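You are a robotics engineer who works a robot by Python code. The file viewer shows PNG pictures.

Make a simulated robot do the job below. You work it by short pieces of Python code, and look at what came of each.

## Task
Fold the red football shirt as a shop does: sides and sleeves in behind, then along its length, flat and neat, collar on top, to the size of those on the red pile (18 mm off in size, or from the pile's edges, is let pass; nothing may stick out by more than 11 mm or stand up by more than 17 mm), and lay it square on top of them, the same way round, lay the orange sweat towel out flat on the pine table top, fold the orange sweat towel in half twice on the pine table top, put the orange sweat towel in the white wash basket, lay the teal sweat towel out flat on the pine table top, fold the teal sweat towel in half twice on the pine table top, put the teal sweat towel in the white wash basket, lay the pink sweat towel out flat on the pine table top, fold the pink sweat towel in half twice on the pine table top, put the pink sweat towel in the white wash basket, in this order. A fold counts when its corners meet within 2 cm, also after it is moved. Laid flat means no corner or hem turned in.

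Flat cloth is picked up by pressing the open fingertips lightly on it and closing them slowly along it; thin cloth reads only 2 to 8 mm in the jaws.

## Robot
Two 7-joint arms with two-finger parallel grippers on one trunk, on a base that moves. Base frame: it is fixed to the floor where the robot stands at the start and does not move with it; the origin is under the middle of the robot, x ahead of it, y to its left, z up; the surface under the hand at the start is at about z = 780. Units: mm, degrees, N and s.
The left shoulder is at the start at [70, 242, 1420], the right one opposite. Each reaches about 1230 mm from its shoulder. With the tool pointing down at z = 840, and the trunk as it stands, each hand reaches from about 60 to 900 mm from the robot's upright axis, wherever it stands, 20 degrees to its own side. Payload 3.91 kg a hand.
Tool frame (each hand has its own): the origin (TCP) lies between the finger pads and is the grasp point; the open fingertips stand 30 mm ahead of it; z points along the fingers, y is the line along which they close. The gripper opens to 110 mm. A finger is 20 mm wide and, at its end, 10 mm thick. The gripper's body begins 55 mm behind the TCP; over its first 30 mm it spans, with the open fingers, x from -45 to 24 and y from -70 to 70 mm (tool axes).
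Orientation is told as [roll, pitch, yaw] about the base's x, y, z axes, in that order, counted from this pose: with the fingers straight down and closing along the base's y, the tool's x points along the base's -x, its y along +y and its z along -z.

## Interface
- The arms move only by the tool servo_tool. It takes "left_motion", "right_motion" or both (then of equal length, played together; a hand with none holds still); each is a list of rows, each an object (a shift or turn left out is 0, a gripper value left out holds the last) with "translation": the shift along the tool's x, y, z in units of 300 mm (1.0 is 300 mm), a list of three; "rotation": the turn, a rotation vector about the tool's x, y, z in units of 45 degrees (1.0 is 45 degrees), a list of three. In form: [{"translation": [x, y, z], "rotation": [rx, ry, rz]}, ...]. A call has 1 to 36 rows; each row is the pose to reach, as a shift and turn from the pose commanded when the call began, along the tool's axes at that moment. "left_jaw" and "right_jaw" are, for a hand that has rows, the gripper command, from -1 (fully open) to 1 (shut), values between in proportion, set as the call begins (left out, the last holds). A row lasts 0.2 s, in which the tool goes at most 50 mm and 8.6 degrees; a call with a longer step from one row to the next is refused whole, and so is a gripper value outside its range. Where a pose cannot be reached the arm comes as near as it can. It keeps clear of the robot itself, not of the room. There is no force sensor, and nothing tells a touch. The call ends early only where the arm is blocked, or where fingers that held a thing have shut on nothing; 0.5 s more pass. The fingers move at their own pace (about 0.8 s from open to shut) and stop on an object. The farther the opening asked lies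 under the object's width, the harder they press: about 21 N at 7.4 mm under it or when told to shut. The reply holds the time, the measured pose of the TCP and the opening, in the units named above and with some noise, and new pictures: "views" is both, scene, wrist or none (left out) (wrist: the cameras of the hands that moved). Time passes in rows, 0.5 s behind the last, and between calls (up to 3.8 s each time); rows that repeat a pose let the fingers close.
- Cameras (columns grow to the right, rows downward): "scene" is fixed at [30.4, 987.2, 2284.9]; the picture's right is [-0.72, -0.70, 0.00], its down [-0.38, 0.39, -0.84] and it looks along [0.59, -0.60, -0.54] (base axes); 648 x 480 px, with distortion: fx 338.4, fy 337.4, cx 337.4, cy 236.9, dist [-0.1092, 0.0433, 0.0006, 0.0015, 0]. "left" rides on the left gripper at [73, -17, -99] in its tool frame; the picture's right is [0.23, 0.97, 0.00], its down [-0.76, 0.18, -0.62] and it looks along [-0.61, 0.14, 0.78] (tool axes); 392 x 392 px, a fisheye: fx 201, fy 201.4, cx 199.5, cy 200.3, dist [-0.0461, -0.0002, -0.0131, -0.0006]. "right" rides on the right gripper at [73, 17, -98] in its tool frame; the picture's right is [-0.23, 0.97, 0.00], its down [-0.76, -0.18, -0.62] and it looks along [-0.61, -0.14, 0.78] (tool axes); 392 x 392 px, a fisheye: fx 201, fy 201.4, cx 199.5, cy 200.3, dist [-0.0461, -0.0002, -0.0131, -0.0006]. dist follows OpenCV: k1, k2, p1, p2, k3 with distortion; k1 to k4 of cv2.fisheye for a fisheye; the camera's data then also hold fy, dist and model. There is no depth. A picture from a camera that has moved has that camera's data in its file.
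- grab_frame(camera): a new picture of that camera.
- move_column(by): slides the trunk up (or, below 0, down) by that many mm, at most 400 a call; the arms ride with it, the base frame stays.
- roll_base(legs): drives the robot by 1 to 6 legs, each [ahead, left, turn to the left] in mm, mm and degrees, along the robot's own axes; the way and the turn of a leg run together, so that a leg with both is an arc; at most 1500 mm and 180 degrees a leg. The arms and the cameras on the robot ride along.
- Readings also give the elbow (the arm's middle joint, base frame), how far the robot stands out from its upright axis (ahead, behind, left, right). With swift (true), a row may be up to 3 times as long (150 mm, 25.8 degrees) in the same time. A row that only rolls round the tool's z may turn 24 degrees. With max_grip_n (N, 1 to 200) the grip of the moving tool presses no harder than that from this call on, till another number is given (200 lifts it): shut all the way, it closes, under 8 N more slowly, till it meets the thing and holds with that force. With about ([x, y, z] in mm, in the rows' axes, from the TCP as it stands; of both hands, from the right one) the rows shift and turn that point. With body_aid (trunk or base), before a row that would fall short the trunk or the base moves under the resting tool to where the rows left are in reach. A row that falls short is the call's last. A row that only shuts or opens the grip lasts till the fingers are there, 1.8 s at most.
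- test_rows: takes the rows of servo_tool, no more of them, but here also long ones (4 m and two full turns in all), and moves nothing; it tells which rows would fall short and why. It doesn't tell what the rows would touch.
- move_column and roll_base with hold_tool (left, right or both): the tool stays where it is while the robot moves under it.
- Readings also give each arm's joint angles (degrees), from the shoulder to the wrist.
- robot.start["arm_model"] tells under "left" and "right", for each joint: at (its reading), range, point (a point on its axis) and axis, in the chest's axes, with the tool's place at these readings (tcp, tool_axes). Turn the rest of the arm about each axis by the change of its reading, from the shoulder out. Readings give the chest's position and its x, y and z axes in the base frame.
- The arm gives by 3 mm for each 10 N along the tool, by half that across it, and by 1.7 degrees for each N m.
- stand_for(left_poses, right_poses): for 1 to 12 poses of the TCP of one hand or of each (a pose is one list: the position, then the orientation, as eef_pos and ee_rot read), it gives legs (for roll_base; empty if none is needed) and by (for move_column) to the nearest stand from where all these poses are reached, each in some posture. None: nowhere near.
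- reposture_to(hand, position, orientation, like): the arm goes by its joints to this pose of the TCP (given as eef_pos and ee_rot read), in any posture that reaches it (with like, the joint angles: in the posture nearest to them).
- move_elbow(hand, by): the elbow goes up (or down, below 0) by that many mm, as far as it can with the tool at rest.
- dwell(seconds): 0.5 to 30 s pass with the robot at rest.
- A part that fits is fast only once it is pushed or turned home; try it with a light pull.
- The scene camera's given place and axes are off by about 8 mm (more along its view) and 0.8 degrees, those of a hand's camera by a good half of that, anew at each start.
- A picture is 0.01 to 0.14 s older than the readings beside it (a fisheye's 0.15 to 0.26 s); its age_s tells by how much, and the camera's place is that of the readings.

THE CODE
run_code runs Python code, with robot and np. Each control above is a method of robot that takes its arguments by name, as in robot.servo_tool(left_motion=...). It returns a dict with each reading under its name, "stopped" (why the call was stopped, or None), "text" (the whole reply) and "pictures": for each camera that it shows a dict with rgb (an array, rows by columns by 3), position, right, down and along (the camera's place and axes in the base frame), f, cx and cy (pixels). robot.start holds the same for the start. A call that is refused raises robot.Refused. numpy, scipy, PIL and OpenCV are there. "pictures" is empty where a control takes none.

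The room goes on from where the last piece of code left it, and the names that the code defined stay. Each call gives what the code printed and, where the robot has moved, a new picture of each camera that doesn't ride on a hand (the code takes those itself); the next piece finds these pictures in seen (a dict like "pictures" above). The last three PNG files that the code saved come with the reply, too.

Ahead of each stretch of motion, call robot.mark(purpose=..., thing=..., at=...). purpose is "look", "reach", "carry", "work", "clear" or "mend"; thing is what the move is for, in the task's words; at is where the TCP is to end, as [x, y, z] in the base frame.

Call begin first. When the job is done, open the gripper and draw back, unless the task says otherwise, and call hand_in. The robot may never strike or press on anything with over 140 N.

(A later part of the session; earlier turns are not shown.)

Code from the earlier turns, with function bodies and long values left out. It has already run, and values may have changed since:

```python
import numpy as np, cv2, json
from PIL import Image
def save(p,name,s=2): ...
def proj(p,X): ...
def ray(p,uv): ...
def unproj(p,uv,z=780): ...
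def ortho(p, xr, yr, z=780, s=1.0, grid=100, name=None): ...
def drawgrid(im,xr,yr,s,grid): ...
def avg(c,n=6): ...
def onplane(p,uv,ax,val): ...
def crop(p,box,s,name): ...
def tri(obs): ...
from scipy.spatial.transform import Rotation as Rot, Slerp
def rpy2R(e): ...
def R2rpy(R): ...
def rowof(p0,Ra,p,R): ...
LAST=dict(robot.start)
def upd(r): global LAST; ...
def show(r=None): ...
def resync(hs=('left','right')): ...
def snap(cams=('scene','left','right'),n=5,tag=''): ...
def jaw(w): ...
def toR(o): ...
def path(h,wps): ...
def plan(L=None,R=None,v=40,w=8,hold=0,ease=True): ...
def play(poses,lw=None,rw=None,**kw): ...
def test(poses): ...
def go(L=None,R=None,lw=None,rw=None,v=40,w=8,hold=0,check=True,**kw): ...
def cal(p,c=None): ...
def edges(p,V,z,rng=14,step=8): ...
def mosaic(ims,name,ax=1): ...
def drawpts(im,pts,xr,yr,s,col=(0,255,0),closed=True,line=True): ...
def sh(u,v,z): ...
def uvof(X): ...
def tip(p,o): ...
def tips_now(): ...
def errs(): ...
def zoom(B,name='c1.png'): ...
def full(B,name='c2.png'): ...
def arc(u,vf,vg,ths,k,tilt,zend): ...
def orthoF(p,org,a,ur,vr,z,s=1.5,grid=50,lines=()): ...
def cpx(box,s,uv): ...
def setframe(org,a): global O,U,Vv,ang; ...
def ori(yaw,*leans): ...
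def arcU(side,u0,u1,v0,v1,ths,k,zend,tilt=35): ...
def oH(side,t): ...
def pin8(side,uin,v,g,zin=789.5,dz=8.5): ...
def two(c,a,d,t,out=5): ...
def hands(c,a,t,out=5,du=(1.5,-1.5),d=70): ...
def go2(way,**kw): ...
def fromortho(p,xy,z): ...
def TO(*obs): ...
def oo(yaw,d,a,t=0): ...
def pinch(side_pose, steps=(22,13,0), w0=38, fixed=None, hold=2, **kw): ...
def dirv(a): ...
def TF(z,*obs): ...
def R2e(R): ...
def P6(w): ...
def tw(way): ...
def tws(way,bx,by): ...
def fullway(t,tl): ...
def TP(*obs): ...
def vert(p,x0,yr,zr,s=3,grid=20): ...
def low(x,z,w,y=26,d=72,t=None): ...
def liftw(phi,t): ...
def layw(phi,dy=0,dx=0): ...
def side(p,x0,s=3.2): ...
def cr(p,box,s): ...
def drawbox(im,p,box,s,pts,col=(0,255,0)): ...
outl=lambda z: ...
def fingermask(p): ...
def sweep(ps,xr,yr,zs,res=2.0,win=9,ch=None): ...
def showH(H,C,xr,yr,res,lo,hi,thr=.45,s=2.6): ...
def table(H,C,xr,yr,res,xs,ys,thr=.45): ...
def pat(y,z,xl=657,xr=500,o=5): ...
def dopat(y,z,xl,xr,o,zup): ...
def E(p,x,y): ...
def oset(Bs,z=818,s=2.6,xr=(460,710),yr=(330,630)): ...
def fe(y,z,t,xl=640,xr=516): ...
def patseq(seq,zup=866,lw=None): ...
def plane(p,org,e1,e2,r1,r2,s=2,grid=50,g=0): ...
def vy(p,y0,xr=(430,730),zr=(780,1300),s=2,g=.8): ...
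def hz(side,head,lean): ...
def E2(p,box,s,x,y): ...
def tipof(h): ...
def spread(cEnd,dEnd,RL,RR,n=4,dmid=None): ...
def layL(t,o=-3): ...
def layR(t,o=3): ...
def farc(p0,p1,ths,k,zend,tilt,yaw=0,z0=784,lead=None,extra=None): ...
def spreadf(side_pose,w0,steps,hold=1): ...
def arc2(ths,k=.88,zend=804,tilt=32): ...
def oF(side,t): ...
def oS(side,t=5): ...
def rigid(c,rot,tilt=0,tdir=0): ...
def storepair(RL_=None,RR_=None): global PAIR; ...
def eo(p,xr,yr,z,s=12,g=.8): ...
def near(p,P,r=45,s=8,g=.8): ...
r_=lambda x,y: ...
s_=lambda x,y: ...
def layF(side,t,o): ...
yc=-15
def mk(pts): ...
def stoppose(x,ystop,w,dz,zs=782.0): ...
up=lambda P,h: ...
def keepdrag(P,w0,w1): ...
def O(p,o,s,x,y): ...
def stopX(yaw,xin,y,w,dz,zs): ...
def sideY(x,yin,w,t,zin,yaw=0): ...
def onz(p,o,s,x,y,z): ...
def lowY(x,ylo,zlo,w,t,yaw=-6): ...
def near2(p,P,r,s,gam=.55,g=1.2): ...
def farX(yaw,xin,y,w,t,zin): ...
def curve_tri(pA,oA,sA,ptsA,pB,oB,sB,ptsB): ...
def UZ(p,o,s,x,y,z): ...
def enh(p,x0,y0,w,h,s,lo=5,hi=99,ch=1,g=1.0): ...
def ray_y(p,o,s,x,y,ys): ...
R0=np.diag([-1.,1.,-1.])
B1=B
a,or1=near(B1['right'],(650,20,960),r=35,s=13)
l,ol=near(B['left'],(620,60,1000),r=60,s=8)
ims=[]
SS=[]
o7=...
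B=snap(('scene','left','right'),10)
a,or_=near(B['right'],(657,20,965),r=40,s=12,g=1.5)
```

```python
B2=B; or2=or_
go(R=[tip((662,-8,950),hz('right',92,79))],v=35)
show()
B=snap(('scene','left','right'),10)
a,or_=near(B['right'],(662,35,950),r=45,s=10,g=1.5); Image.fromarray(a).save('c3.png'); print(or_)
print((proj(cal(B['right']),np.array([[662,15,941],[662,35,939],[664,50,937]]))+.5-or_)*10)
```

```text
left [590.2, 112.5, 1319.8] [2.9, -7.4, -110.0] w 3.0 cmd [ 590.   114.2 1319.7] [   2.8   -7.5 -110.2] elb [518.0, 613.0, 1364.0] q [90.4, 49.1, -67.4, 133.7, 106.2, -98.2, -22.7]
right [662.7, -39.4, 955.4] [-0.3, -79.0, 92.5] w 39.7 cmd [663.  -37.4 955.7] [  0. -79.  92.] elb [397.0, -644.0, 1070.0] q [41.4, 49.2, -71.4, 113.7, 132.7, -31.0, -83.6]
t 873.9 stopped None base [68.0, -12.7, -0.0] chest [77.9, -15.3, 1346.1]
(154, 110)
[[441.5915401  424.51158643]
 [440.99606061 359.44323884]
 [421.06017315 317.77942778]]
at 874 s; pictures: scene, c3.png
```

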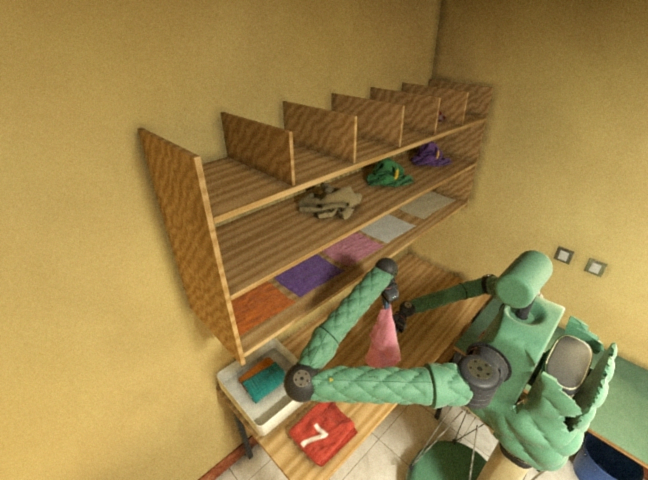

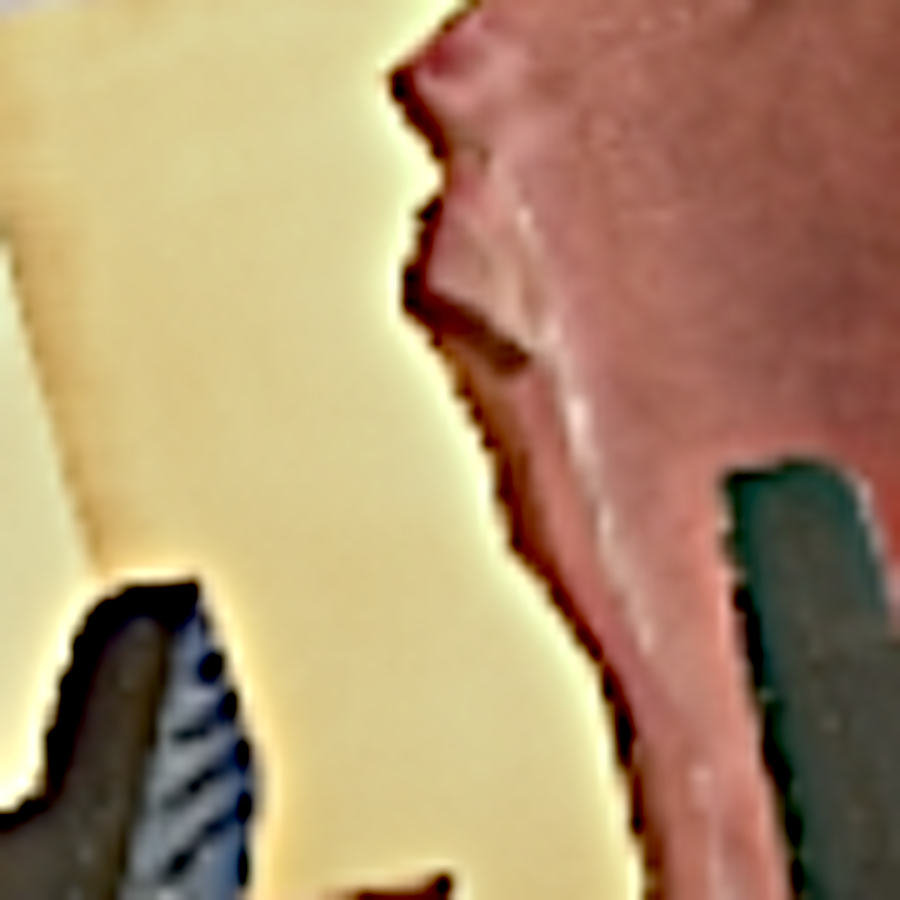

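```python
print('tip',TP(O(B['right'],or_,10,522,362),O(SS[0],o7,6,198,100)))
print('tip3',TP(O(B['right'],or_,10,522,362),O(SS[0],o7,6,198,100),O(B1['right'],or1,13,388,345)))
print('k1',TP(O(B['right'],or_,10,412,300),O(SS[0],o7,6,152,92)))
print('k2',TP(O(B['right'],or_,10,395,80),O(SS[0],o7,6,143,35)))
print('k2',TP(O(B['right'],or_,10,395,80),O(B1['right'],or1,13,505,240)))
```

```text
tip (array([654.6,  31.5, 940.1]), np.float64(0.5))
tip3 (array([655.6,  20.6, 939.7]), np.float64(2.1))
k1 (array([664.6,  52.3, 935.3]), np.float64(0.1))
k2 (array([664.3, 122.1, 915. ]), np.float64(0.4))
k2 (array([664.1, 122.7, 914.2]), np.float64(0.6))
at 874 s; pictures: none, as the robot has not moved
```

```python
Rg=hz('right',85,74); Tg=np.array([659.,59.,947.])
go(R=[tip(Tg,Rg)],v=30,check=False)
go(R=[tip(Tg,Rg)],rw=0,hold=1,check=False)
show()
B=snap(('scene','left','right'),6)
a,or_=near(B['right'],Tg,r=50,s=9,g=1.2); Image.fromarray(a).save('c3.png'); print(or_)
```

```text
left [590.3, 113.0, 1319.6] [2.9, -7.4, -109.9] w 3.0 cmd [ 590.   114.2 1319.7] [   2.8   -7.5 -110.2] elb [517.0, 613.0, 1364.0] q [90.5, 49.1, -67.4, 133.7, 106.2, -98.2, -22.7]
right [656.4, 28.3, 954.9] [0.0, -74.4, 84.9] w 3.2 cmd [656.5  30.3 955.3] [  0. -74.  85.] elb [474.0, -617.0, 1121.0] q [56.3, 45.3, -90.5, 117.1, 118.2, -11.0, -63.6]
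t 875.9 stopped None base [68.0, -12.7, 0.1] chest [78.3, -14.9, 1346.0]
(150, 119)
at 876 s; pictures: scene, c3.png
```

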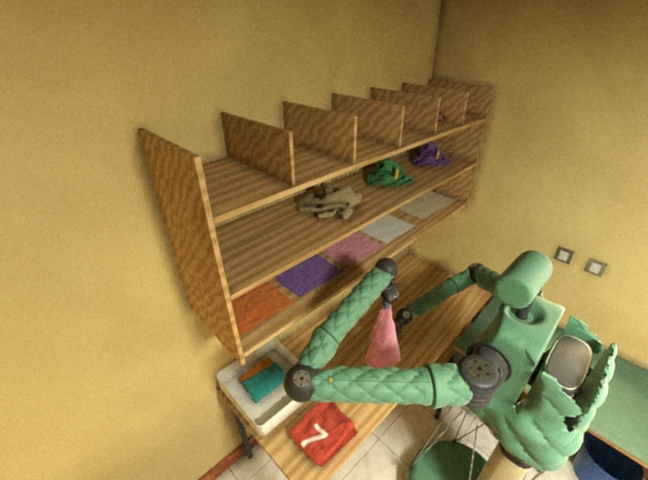

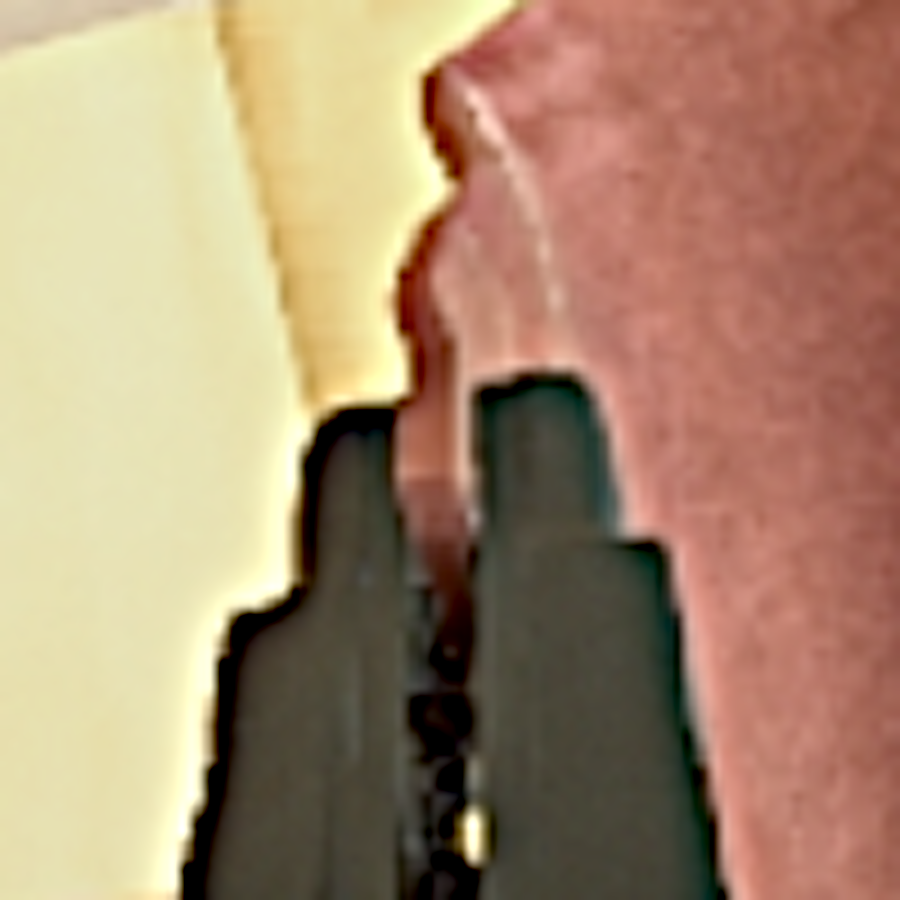

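```python
p=B['right']
for d in (0,10,15,20,25):
    X=p['tcp']+p['R']@np.array([12,0,30-d]); print(d,((proj(cal(p),X[None])[0]+.5-or_)*9).round())
for n in ('RL','RR'):
    if n in globals(): print(n,Rot.from_matrix(globals()[n]@R0).as_euler('xyz',degrees=True).round())
print(yc, np.linalg.norm(tipof('left')-tipof('right')))
RL_,RR_=layF(1,0,35),layF(-1,0,35)
way=spread((575,-15,1125),(0,352,0),RL_,RR_)
for w_ in way: print([ (x[0]+30*x[1][:,2]).round() for x in w_])
print(test(plan([w_[0] for w_ in way],[w_[1] for w_ in way],40,8,0)))
```

```text
0 [424. 339.]
10 [422. 393.]
15 [421. 422.]
20 [420. 454.]
25 [418. 488.]
RL [   0.    0. -102.]
RR [ 0.  0. 78.]
-15 353.5689466002352
[array([ 583.,  141., 1266.]), array([641., -22., 974.])]
[array([ 578.,  161., 1228.]), array([ 621.,  -91., 1015.])]
[array([ 576.,  168., 1181.]), array([ 599., -149., 1066.])]
[array([ 575.,  161., 1125.]), array([ 575., -191., 1125.])]
every row is in reach
at 876 s; pictures: scene
```

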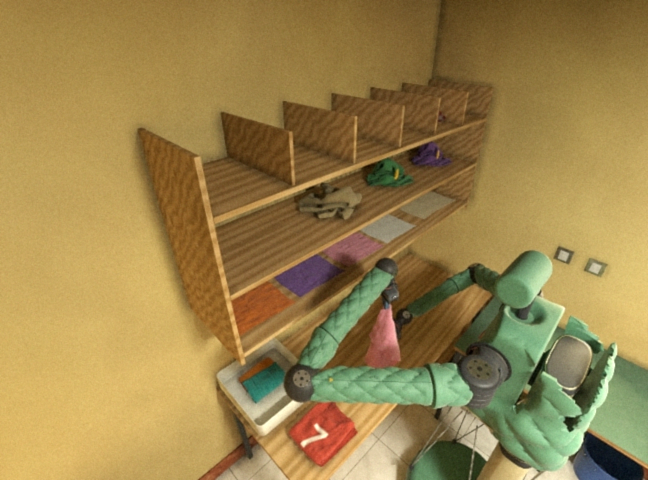

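```python
import linecache
srcs=[(k,''.join(v[2])) for k,v in linecache.cache.items() if len(v)==4 and not k.startswith('/usr') and 'site-packages' not in k]
robot.mark(purpose='work',thing='pink sweat towel: spread it between the hands',at=[565,175,1150])
way=spread((568,-15,1125),(0,356,0),layF(1,0,24),layF(-1,0,24))
go2(way,v=36,w=8); show()
B=snap(); full(B)
crop(B['scene'],(330,260,480,400),7,'c1.png')
```

```text
left [567.6, 172.2, 1152.9] [0.0, -23.8, -89.9] w 3.0 cmd [ 568.   175.2 1152.4] [  0. -24. -90.] elb [372.0, 710.0, 1277.0] q [70.5, 66.8, -70.9, 140.6, 92.9, -73.7, -18.3]
right [567.5, -208.0, 1151.6] [-0.1, -24.1, 90.0] w 3.0 cmd [ 568.  -205.2 1152.4] [ -0. -24.  90.] elb [371.0, -740.0, 1423.0] q [111.8, 66.4, -116.9, 140.5, 98.5, -56.2, -21.3]
t 879.6 stopped None base [67.9, -12.7, -0.0] chest [75.9, -15.2, 1346.7]
at 880 s; pictures: scene, c2.png, c1.png
```

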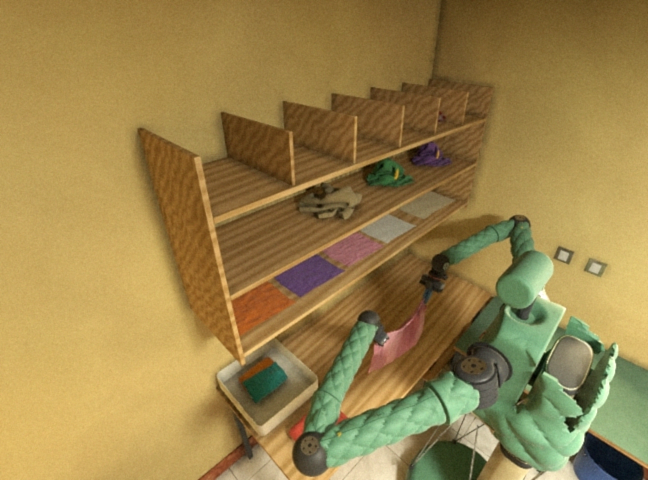

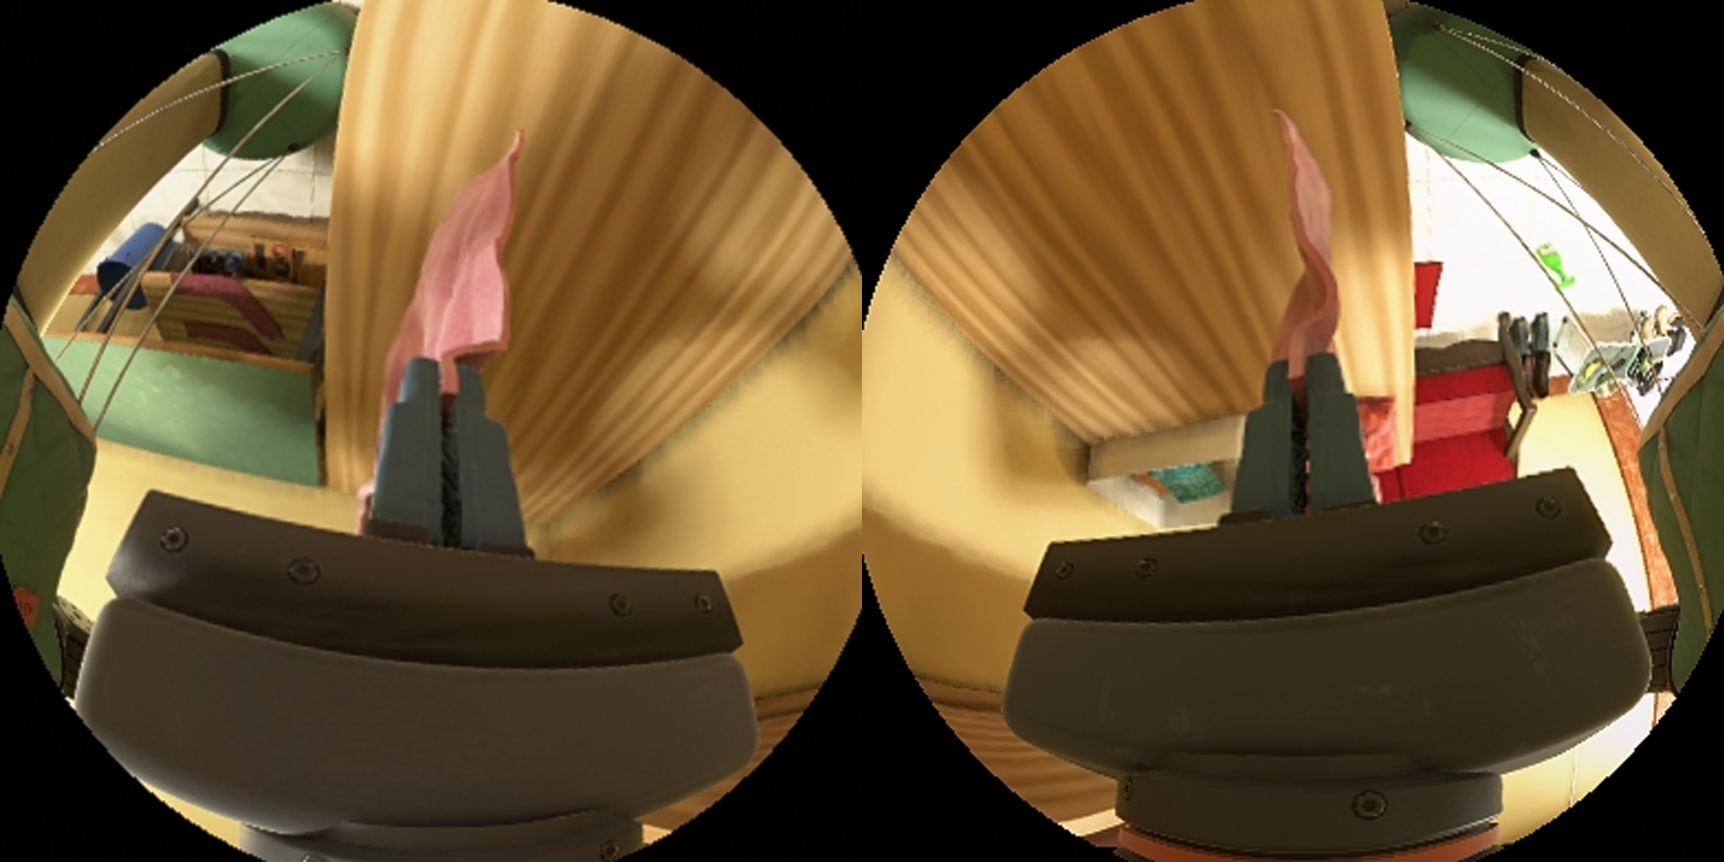

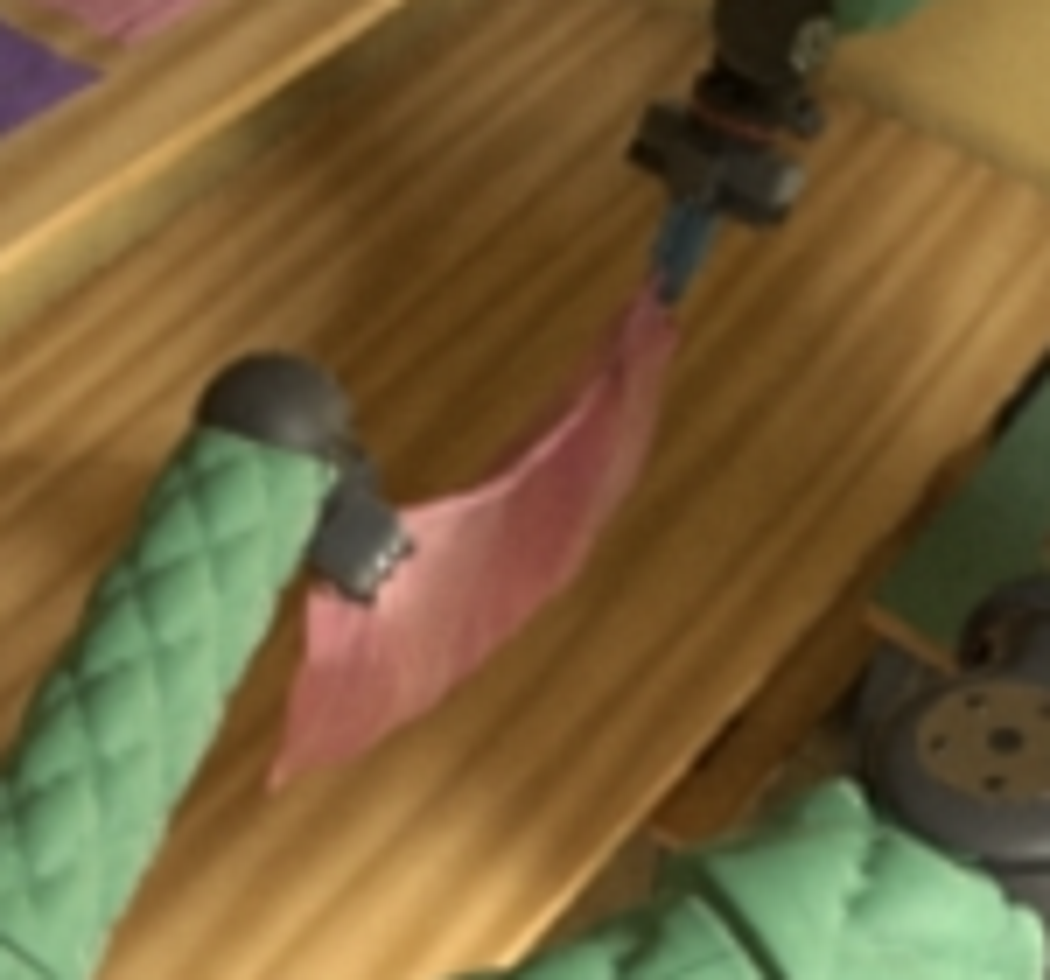

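```python
robot.mark(purpose='work',thing='pink sweat towel: lay it out flat',at=[735,yc+188,1068])
way=mk([(640,1078,-10,184,10),(742,1040,-20,188,0)])
go2(way,v=30,w=7); show()
B=snap(); full(B)
crop(B['scene'],(310,260,460,400),7,'c1.png')
```

```text
left [730.9, 170.5, 1069.0] [19.9, 0.1, -90.0] w 2.7 cmd [ 731.7  173.  1068.2] [ 20.   0. -90.] elb [476.0, 638.0, 1246.0] q [72.5, 53.2, -81.6, 127.3, 58.6, -86.0, -16.3]
right [730.9, -204.9, 1067.7] [-20.0, -0.3, 89.9] w 3.0 cmd [ 731.7 -203.  1068.2] [-20.   0.  90.] elb [505.0, -643.0, 1446.0] q [108.0, 48.5, -123.3, 127.4, 65.5, -63.6, -4.7]
t 881.9 stopped None base [68.0, -12.7, -0.0] chest [79.2, -15.2, 1346.9]
at 882 s; pictures: scene, c2.png, c1.png
```

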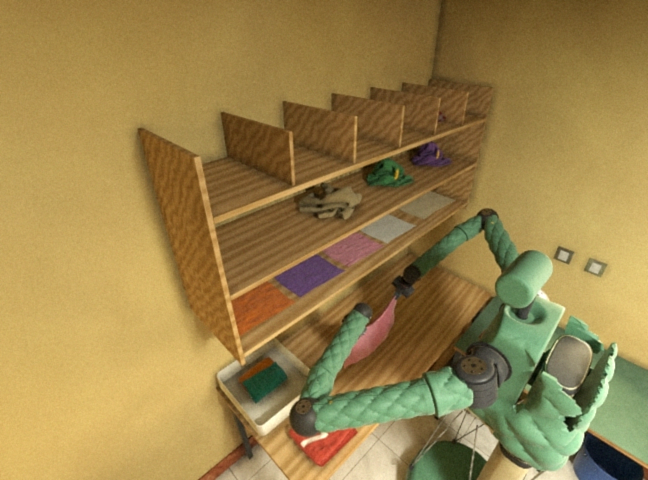

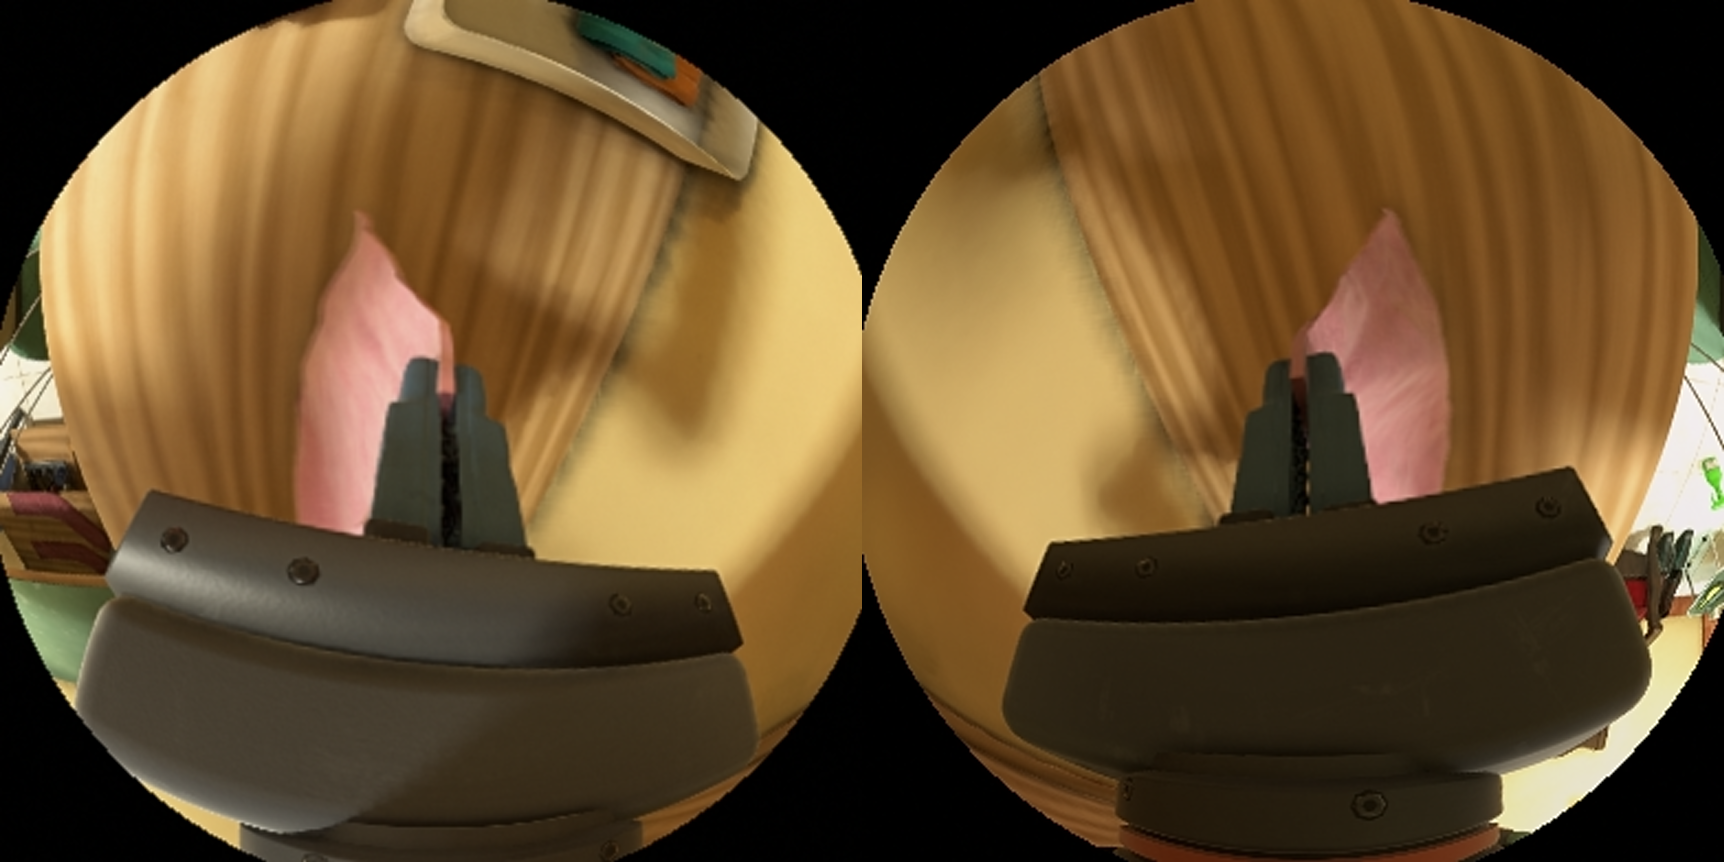

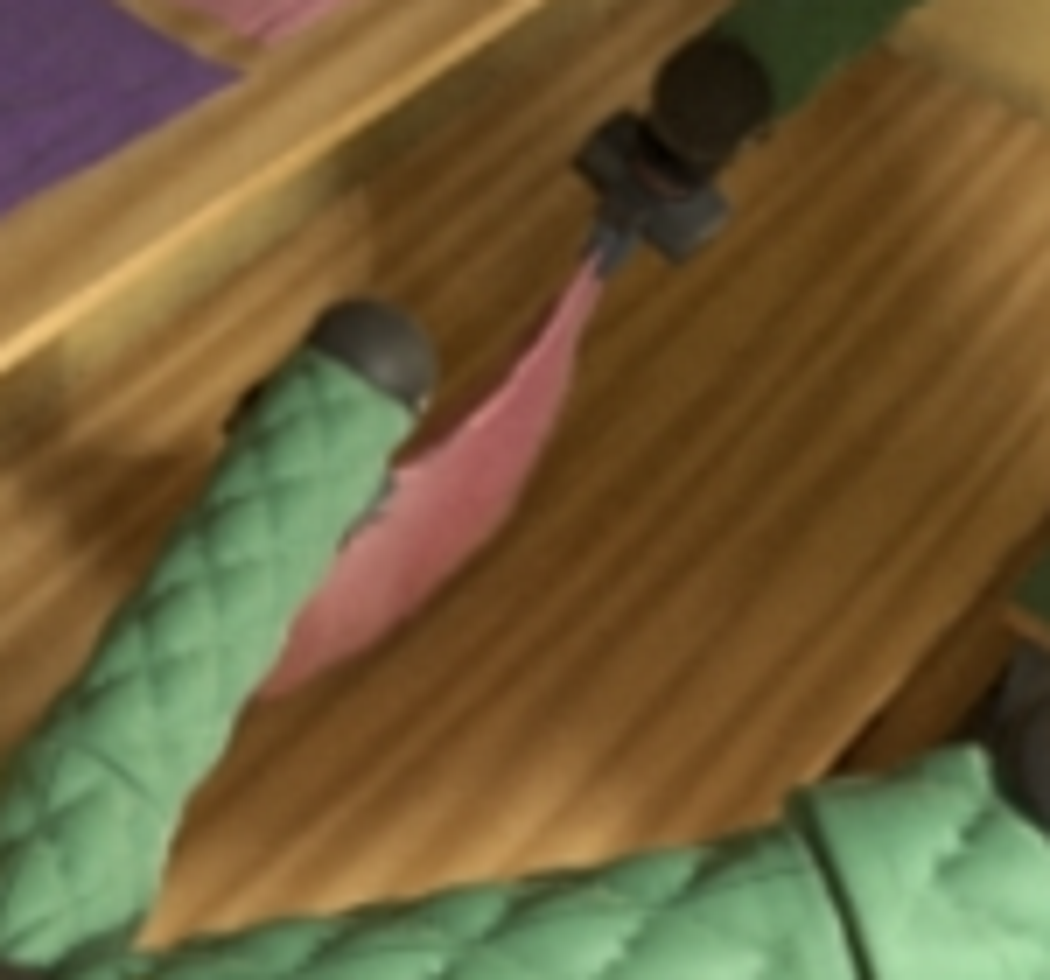

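```python
robot.mark(purpose='work',thing='pink sweat towel: lay it out flat',at=[477,yc+191,814])
way=mk([(700,1011,-22,189,0),(657,962,-26,189,0),(606,900,-30,190,0),(536,824,-30,191,0),(504,795,-30,191,0),(491,788,-30,191,0)])
go2(way,v=28,w=8); show()
B=snap(); full(B)
mosaic([orthoF(B[c],(0,0),0,(420,860),(-280,280),782,s=1.2) for c in('scene','left','right')],'c1.png')
```

```text
left [476.2, 173.1, 814.4] [29.9, 0.2, -89.8] w 2.7 cmd [476. 176. 814.] [ 30.   0. -90.] elb [361.0, 657.0, 1104.0] q [44.0, 56.4, -101.9, 138.5, 3.8, -81.4, 6.1]
right [475.7, -208.0, 814.0] [-29.8, -0.1, 89.9] w 3.0 cmd [ 476. -206.  814.] [-30.   0.  90.] elb [445.0, -666.9, 1169.0] q [63.4, 52.2, -123.8, 138.5, 5.2, -79.5, 19.1]
t 885.5 stopped None base [68.0, -12.7, -0.0] chest [74.7, -15.2, 1345.9]
at 885 s; pictures: scene, c2.png
```

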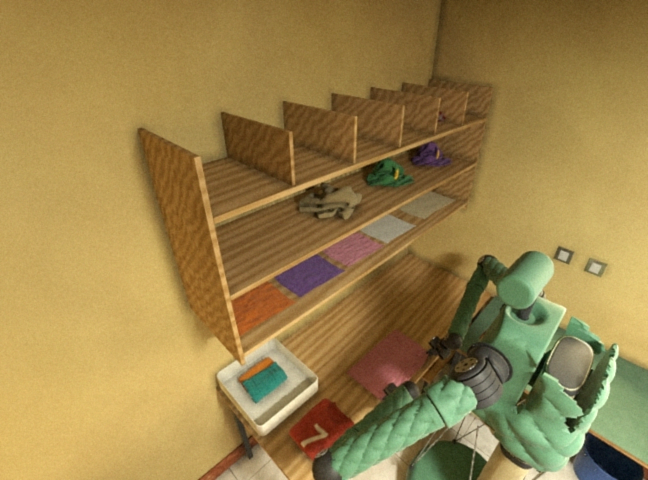

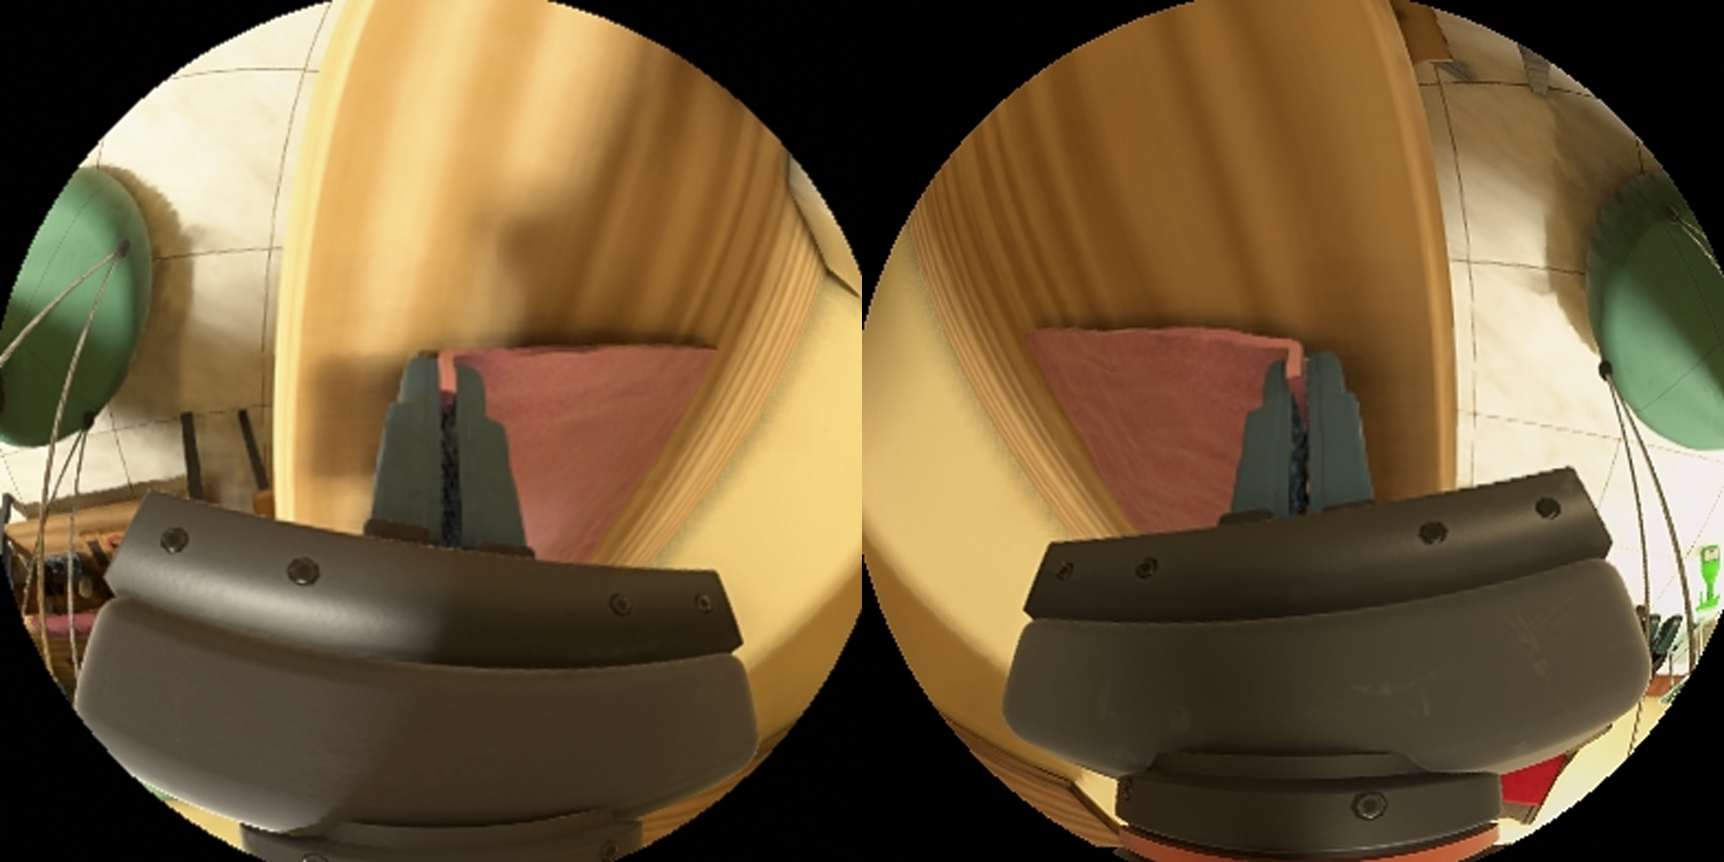

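```python
mosaic([orthoF(B[c],(0,0),0,(420,860),(-280,280),782,s=1.0) for c in('scene','left','right')],'c3.png')
D_=dict(srcs)
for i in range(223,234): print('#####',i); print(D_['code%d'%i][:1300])
```

```text
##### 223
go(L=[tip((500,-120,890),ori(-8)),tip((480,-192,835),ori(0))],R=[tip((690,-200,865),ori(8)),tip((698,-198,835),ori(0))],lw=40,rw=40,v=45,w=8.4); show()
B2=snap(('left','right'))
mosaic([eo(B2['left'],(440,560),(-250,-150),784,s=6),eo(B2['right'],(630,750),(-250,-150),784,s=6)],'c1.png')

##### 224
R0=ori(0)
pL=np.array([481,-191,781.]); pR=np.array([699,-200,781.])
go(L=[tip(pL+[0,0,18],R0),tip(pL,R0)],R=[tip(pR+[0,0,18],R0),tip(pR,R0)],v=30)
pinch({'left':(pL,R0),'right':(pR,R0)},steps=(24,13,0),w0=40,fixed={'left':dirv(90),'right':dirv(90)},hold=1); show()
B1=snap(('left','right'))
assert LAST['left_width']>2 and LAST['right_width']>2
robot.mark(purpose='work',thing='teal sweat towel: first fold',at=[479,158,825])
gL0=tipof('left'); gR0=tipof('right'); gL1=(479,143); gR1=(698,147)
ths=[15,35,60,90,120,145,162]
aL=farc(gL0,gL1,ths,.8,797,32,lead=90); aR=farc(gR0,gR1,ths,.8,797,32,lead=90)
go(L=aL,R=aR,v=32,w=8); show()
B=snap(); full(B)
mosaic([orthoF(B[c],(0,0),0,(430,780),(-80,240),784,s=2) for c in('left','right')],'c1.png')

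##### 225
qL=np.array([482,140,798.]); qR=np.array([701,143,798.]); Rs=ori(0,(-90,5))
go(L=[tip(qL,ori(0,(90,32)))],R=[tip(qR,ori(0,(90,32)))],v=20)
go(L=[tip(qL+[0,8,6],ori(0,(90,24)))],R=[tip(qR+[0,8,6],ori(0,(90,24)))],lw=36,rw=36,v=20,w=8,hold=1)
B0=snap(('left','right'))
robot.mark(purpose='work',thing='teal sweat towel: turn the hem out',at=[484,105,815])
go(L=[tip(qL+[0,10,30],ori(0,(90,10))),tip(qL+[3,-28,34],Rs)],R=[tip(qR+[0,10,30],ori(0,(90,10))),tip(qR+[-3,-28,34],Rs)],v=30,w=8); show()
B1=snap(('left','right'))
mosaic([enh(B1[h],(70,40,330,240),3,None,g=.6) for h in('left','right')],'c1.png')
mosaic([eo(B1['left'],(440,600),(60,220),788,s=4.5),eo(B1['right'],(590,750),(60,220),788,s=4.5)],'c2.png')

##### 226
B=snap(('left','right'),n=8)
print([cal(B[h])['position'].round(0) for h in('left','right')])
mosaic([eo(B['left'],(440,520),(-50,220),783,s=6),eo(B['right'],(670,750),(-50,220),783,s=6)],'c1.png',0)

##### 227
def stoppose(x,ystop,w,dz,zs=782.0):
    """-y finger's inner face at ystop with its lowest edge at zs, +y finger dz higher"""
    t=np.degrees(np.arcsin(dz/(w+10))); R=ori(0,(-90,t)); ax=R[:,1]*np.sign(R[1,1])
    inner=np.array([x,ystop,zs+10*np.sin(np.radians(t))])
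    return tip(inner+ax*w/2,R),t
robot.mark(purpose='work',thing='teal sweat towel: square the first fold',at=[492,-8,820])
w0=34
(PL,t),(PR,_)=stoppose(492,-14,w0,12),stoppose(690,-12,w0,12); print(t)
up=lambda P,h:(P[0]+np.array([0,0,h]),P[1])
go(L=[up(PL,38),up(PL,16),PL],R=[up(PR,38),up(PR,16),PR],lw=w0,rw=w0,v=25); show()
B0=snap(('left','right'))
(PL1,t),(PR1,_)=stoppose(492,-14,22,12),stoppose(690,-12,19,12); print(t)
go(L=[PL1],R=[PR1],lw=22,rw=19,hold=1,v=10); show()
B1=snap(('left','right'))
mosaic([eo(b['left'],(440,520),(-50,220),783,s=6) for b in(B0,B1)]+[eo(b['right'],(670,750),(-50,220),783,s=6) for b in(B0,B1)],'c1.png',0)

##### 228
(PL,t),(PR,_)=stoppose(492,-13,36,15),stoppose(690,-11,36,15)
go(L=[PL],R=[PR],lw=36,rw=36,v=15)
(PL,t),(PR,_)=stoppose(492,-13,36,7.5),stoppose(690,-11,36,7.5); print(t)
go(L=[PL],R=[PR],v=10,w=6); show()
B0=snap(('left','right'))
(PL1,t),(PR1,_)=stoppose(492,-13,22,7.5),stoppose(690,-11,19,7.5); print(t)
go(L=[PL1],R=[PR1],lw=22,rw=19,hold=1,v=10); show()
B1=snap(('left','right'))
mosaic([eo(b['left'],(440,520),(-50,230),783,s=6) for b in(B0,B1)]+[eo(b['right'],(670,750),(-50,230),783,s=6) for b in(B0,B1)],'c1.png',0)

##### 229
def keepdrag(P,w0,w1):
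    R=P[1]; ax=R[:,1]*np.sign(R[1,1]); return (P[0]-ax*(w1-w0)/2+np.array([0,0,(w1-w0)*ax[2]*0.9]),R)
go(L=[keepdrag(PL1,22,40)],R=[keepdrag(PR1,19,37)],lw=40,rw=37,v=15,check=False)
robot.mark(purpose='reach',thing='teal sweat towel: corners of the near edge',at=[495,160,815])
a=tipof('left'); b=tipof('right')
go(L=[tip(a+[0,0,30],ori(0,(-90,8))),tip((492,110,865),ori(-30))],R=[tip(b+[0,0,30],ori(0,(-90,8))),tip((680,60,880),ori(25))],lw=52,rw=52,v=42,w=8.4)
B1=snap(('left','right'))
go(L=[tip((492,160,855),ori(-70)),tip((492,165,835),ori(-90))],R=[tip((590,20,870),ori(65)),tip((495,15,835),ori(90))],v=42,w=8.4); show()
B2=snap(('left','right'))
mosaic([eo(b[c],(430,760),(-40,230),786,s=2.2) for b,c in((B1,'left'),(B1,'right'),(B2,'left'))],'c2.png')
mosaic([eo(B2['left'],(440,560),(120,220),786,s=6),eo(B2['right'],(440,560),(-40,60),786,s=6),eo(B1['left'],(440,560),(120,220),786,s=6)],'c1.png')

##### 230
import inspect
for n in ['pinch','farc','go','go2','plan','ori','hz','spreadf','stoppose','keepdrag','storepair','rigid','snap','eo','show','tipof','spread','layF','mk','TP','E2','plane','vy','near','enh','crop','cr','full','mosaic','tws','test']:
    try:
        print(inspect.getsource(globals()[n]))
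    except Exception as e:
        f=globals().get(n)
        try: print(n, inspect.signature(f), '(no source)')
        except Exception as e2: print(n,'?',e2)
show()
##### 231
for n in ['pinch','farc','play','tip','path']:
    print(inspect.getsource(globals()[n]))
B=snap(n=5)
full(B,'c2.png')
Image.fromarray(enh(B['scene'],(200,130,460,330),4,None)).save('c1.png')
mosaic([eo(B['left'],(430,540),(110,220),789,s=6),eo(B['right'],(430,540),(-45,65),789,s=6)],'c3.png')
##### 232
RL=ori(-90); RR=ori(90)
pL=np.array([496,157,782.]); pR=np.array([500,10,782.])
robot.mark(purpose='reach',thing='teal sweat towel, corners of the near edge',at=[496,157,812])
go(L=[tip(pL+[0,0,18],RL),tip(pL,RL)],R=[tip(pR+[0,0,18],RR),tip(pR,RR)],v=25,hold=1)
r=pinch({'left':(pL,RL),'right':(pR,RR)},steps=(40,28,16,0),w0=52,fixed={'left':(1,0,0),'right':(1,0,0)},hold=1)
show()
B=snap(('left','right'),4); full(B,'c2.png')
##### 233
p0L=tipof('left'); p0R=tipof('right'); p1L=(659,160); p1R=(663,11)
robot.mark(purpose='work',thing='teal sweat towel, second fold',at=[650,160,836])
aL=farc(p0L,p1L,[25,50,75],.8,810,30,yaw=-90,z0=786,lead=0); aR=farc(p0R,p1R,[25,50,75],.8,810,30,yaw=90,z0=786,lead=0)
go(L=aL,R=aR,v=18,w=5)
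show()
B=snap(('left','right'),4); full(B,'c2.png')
at 885 s; pictures: c3.png
```

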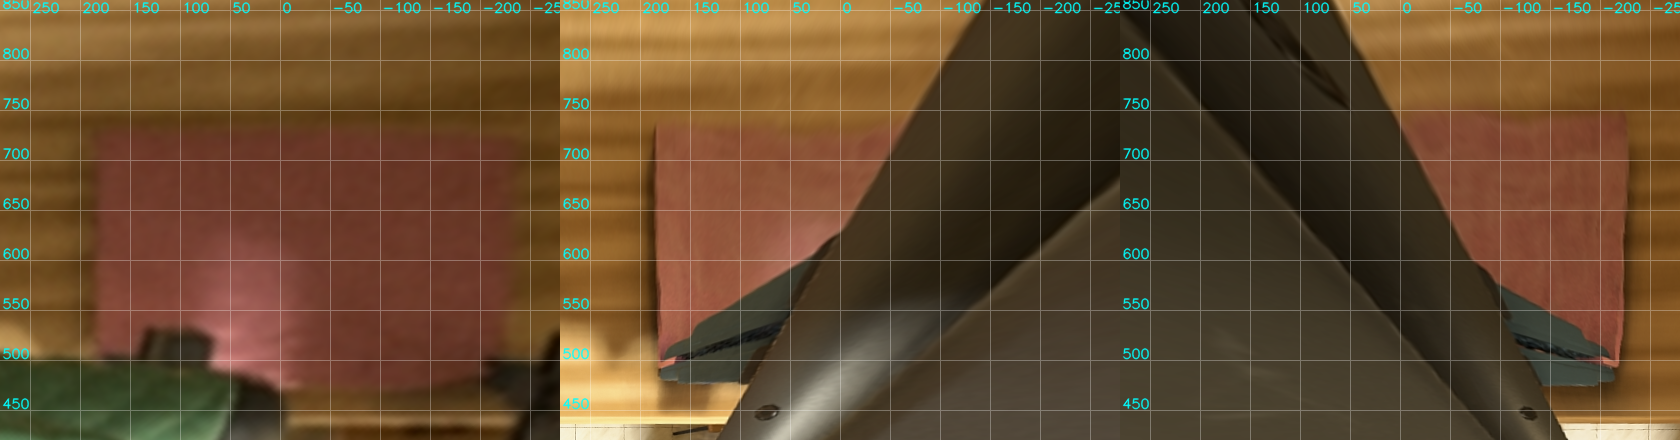

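```python
robot.mark(purpose='clear',thing='pink sweat towel',at=[474,yc+191,825])
go(L=[tip((475,yc+191,792),layF(1,-8,0))],R=[tip((475,yc-191,792),layF(-1,-8,0))],lw=44,rw=44,v=20,w=8,hold=1); show()
B0=snap(('left','right'))
mosaic([eo(B0['left'],(430,550),(120,220),785,s=6),eo(B0['right'],(430,550),(-250,-150),785,s=6)],'c1.png')
mosaic([near(B0['left'],(480,176,785),r=50,s=7)[0],near(B0['right'],(480,-206,785),r=50,s=7)[0]],'c2.png')
```

```text
left [471.1, 173.4, 822.3] [8.0, 0.2, -89.8] w 43.5 cmd [470.8 176.  821.7] [  8.   0. -90.] elb [384.0, 657.0, 1127.0] q [49.2, 56.4, -97.9, 137.0, 34.7, -79.8, -1.7]
right [470.0, -207.8, 821.5] [-8.1, -0.1, 89.9] w 44.6 cmd [ 470.8 -206.   821.7] [-8.  0. 90.] elb [463.0, -668.0, 1209.0] q [70.3, 52.5, -121.7, 137.1, 35.7, -71.1, 9.7]
t 886.8 stopped None base [67.9, -12.7, -0.0] chest [76.0, -15.2, 1345.8]
at 887 s; pictures: scene, c1.png, c2.png
```

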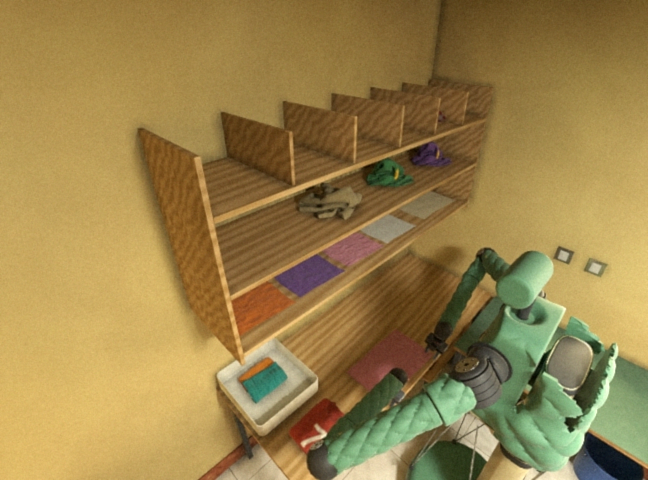

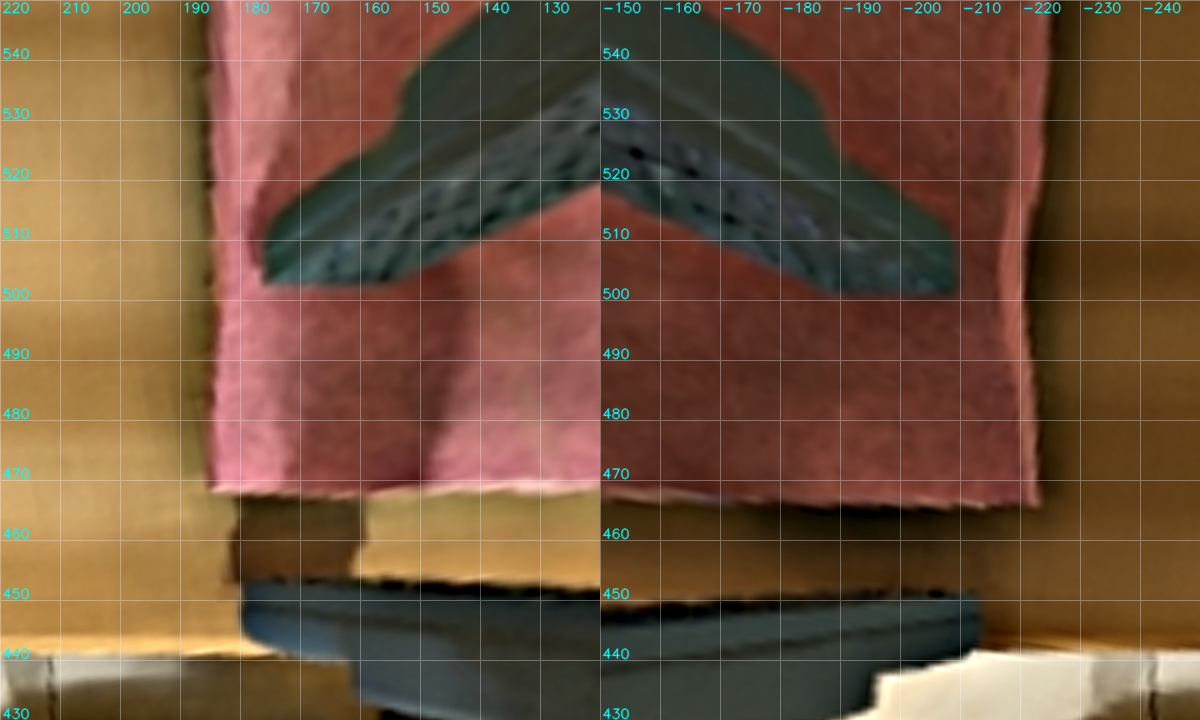

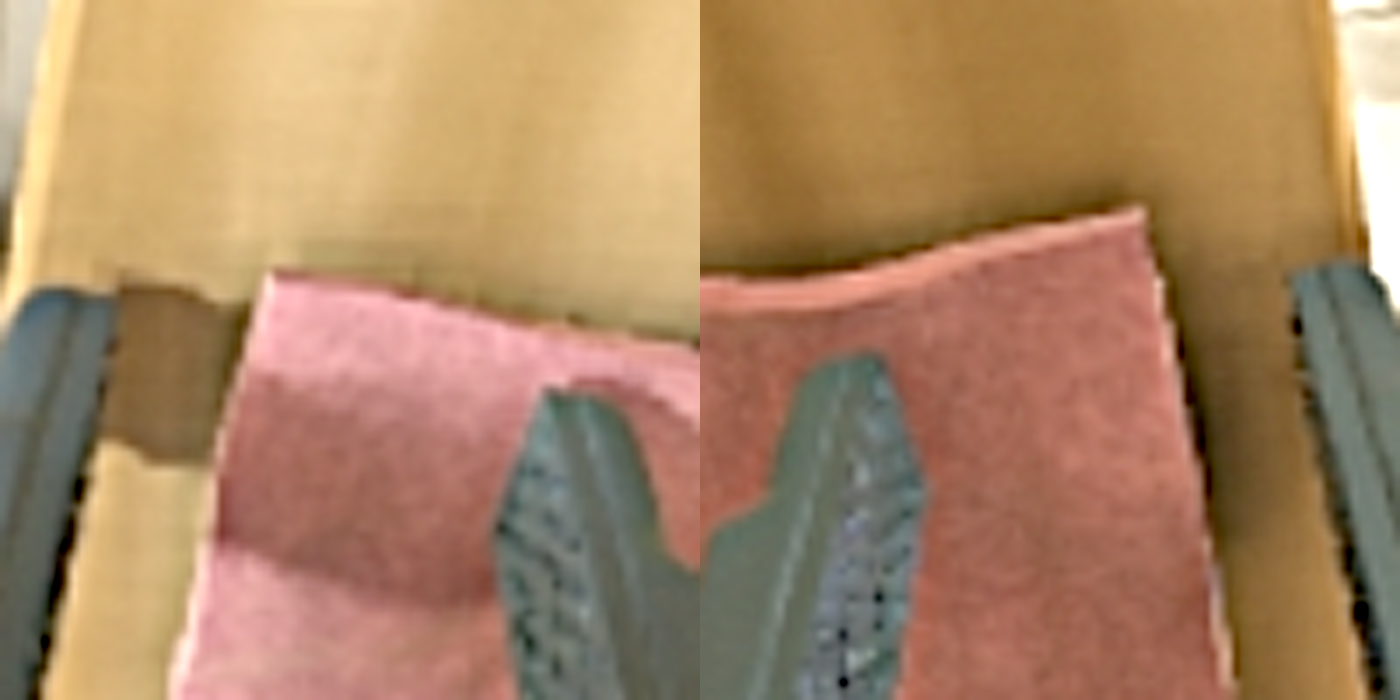

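```python
robot.mark(purpose='reach',thing='pink sweat towel: corners of the right edge',at=[487,-196,812])
go(L=[tip((478,172,830),ori(-85)),tip((520,110,905),ori(-55)),tip((540,20,925),ori(-25))],R=[tip((480,-205,830),ori(85)),tip((570,-205,885),ori(55)),tip((675,-200,890),ori(20))],lw=40,rw=40,v=45,w=8.4); show()
B1=snap()
mosaic([orthoF(b[c],(0,0),0,(430,780),(-260,230),783,s=1.3) for b,c in((B1,'scene'),(B1,'left'),(B1,'right'))],'c2.png')
mosaic([eo(B1['left'],(670,770),(130,230),784,s=6),eo(B1['right'],(670,770),(-270,-170),784,s=6)],'c1.png')
```

```text
left [541.1, 16.8, 954.9] [0.2, -0.1, -25.1] w 39.7 cmd [540.  20. 955.] [  0.   0. -25.] elb [510.0, 513.0, 1077.0] q [53.3, 35.7, -79.6, 132.6, 59.3, -100.6, 66.2]
right [675.0, -203.1, 919.5] [0.0, -0.1, 20.0] w 40.5 cmd [ 675. -200.  920.] [ 0.  0. 20.] elb [497.0, -652.0, 1254.0] q [76.8, 50.5, -102.4, 120.8, 70.1, -75.2, 53.8]
t 889.8 stopped None base [68.0, -12.7, -0.0] chest [78.4, -17.0, 1345.9]
at 890 s; pictures: scene, c2.png, c1.png
```

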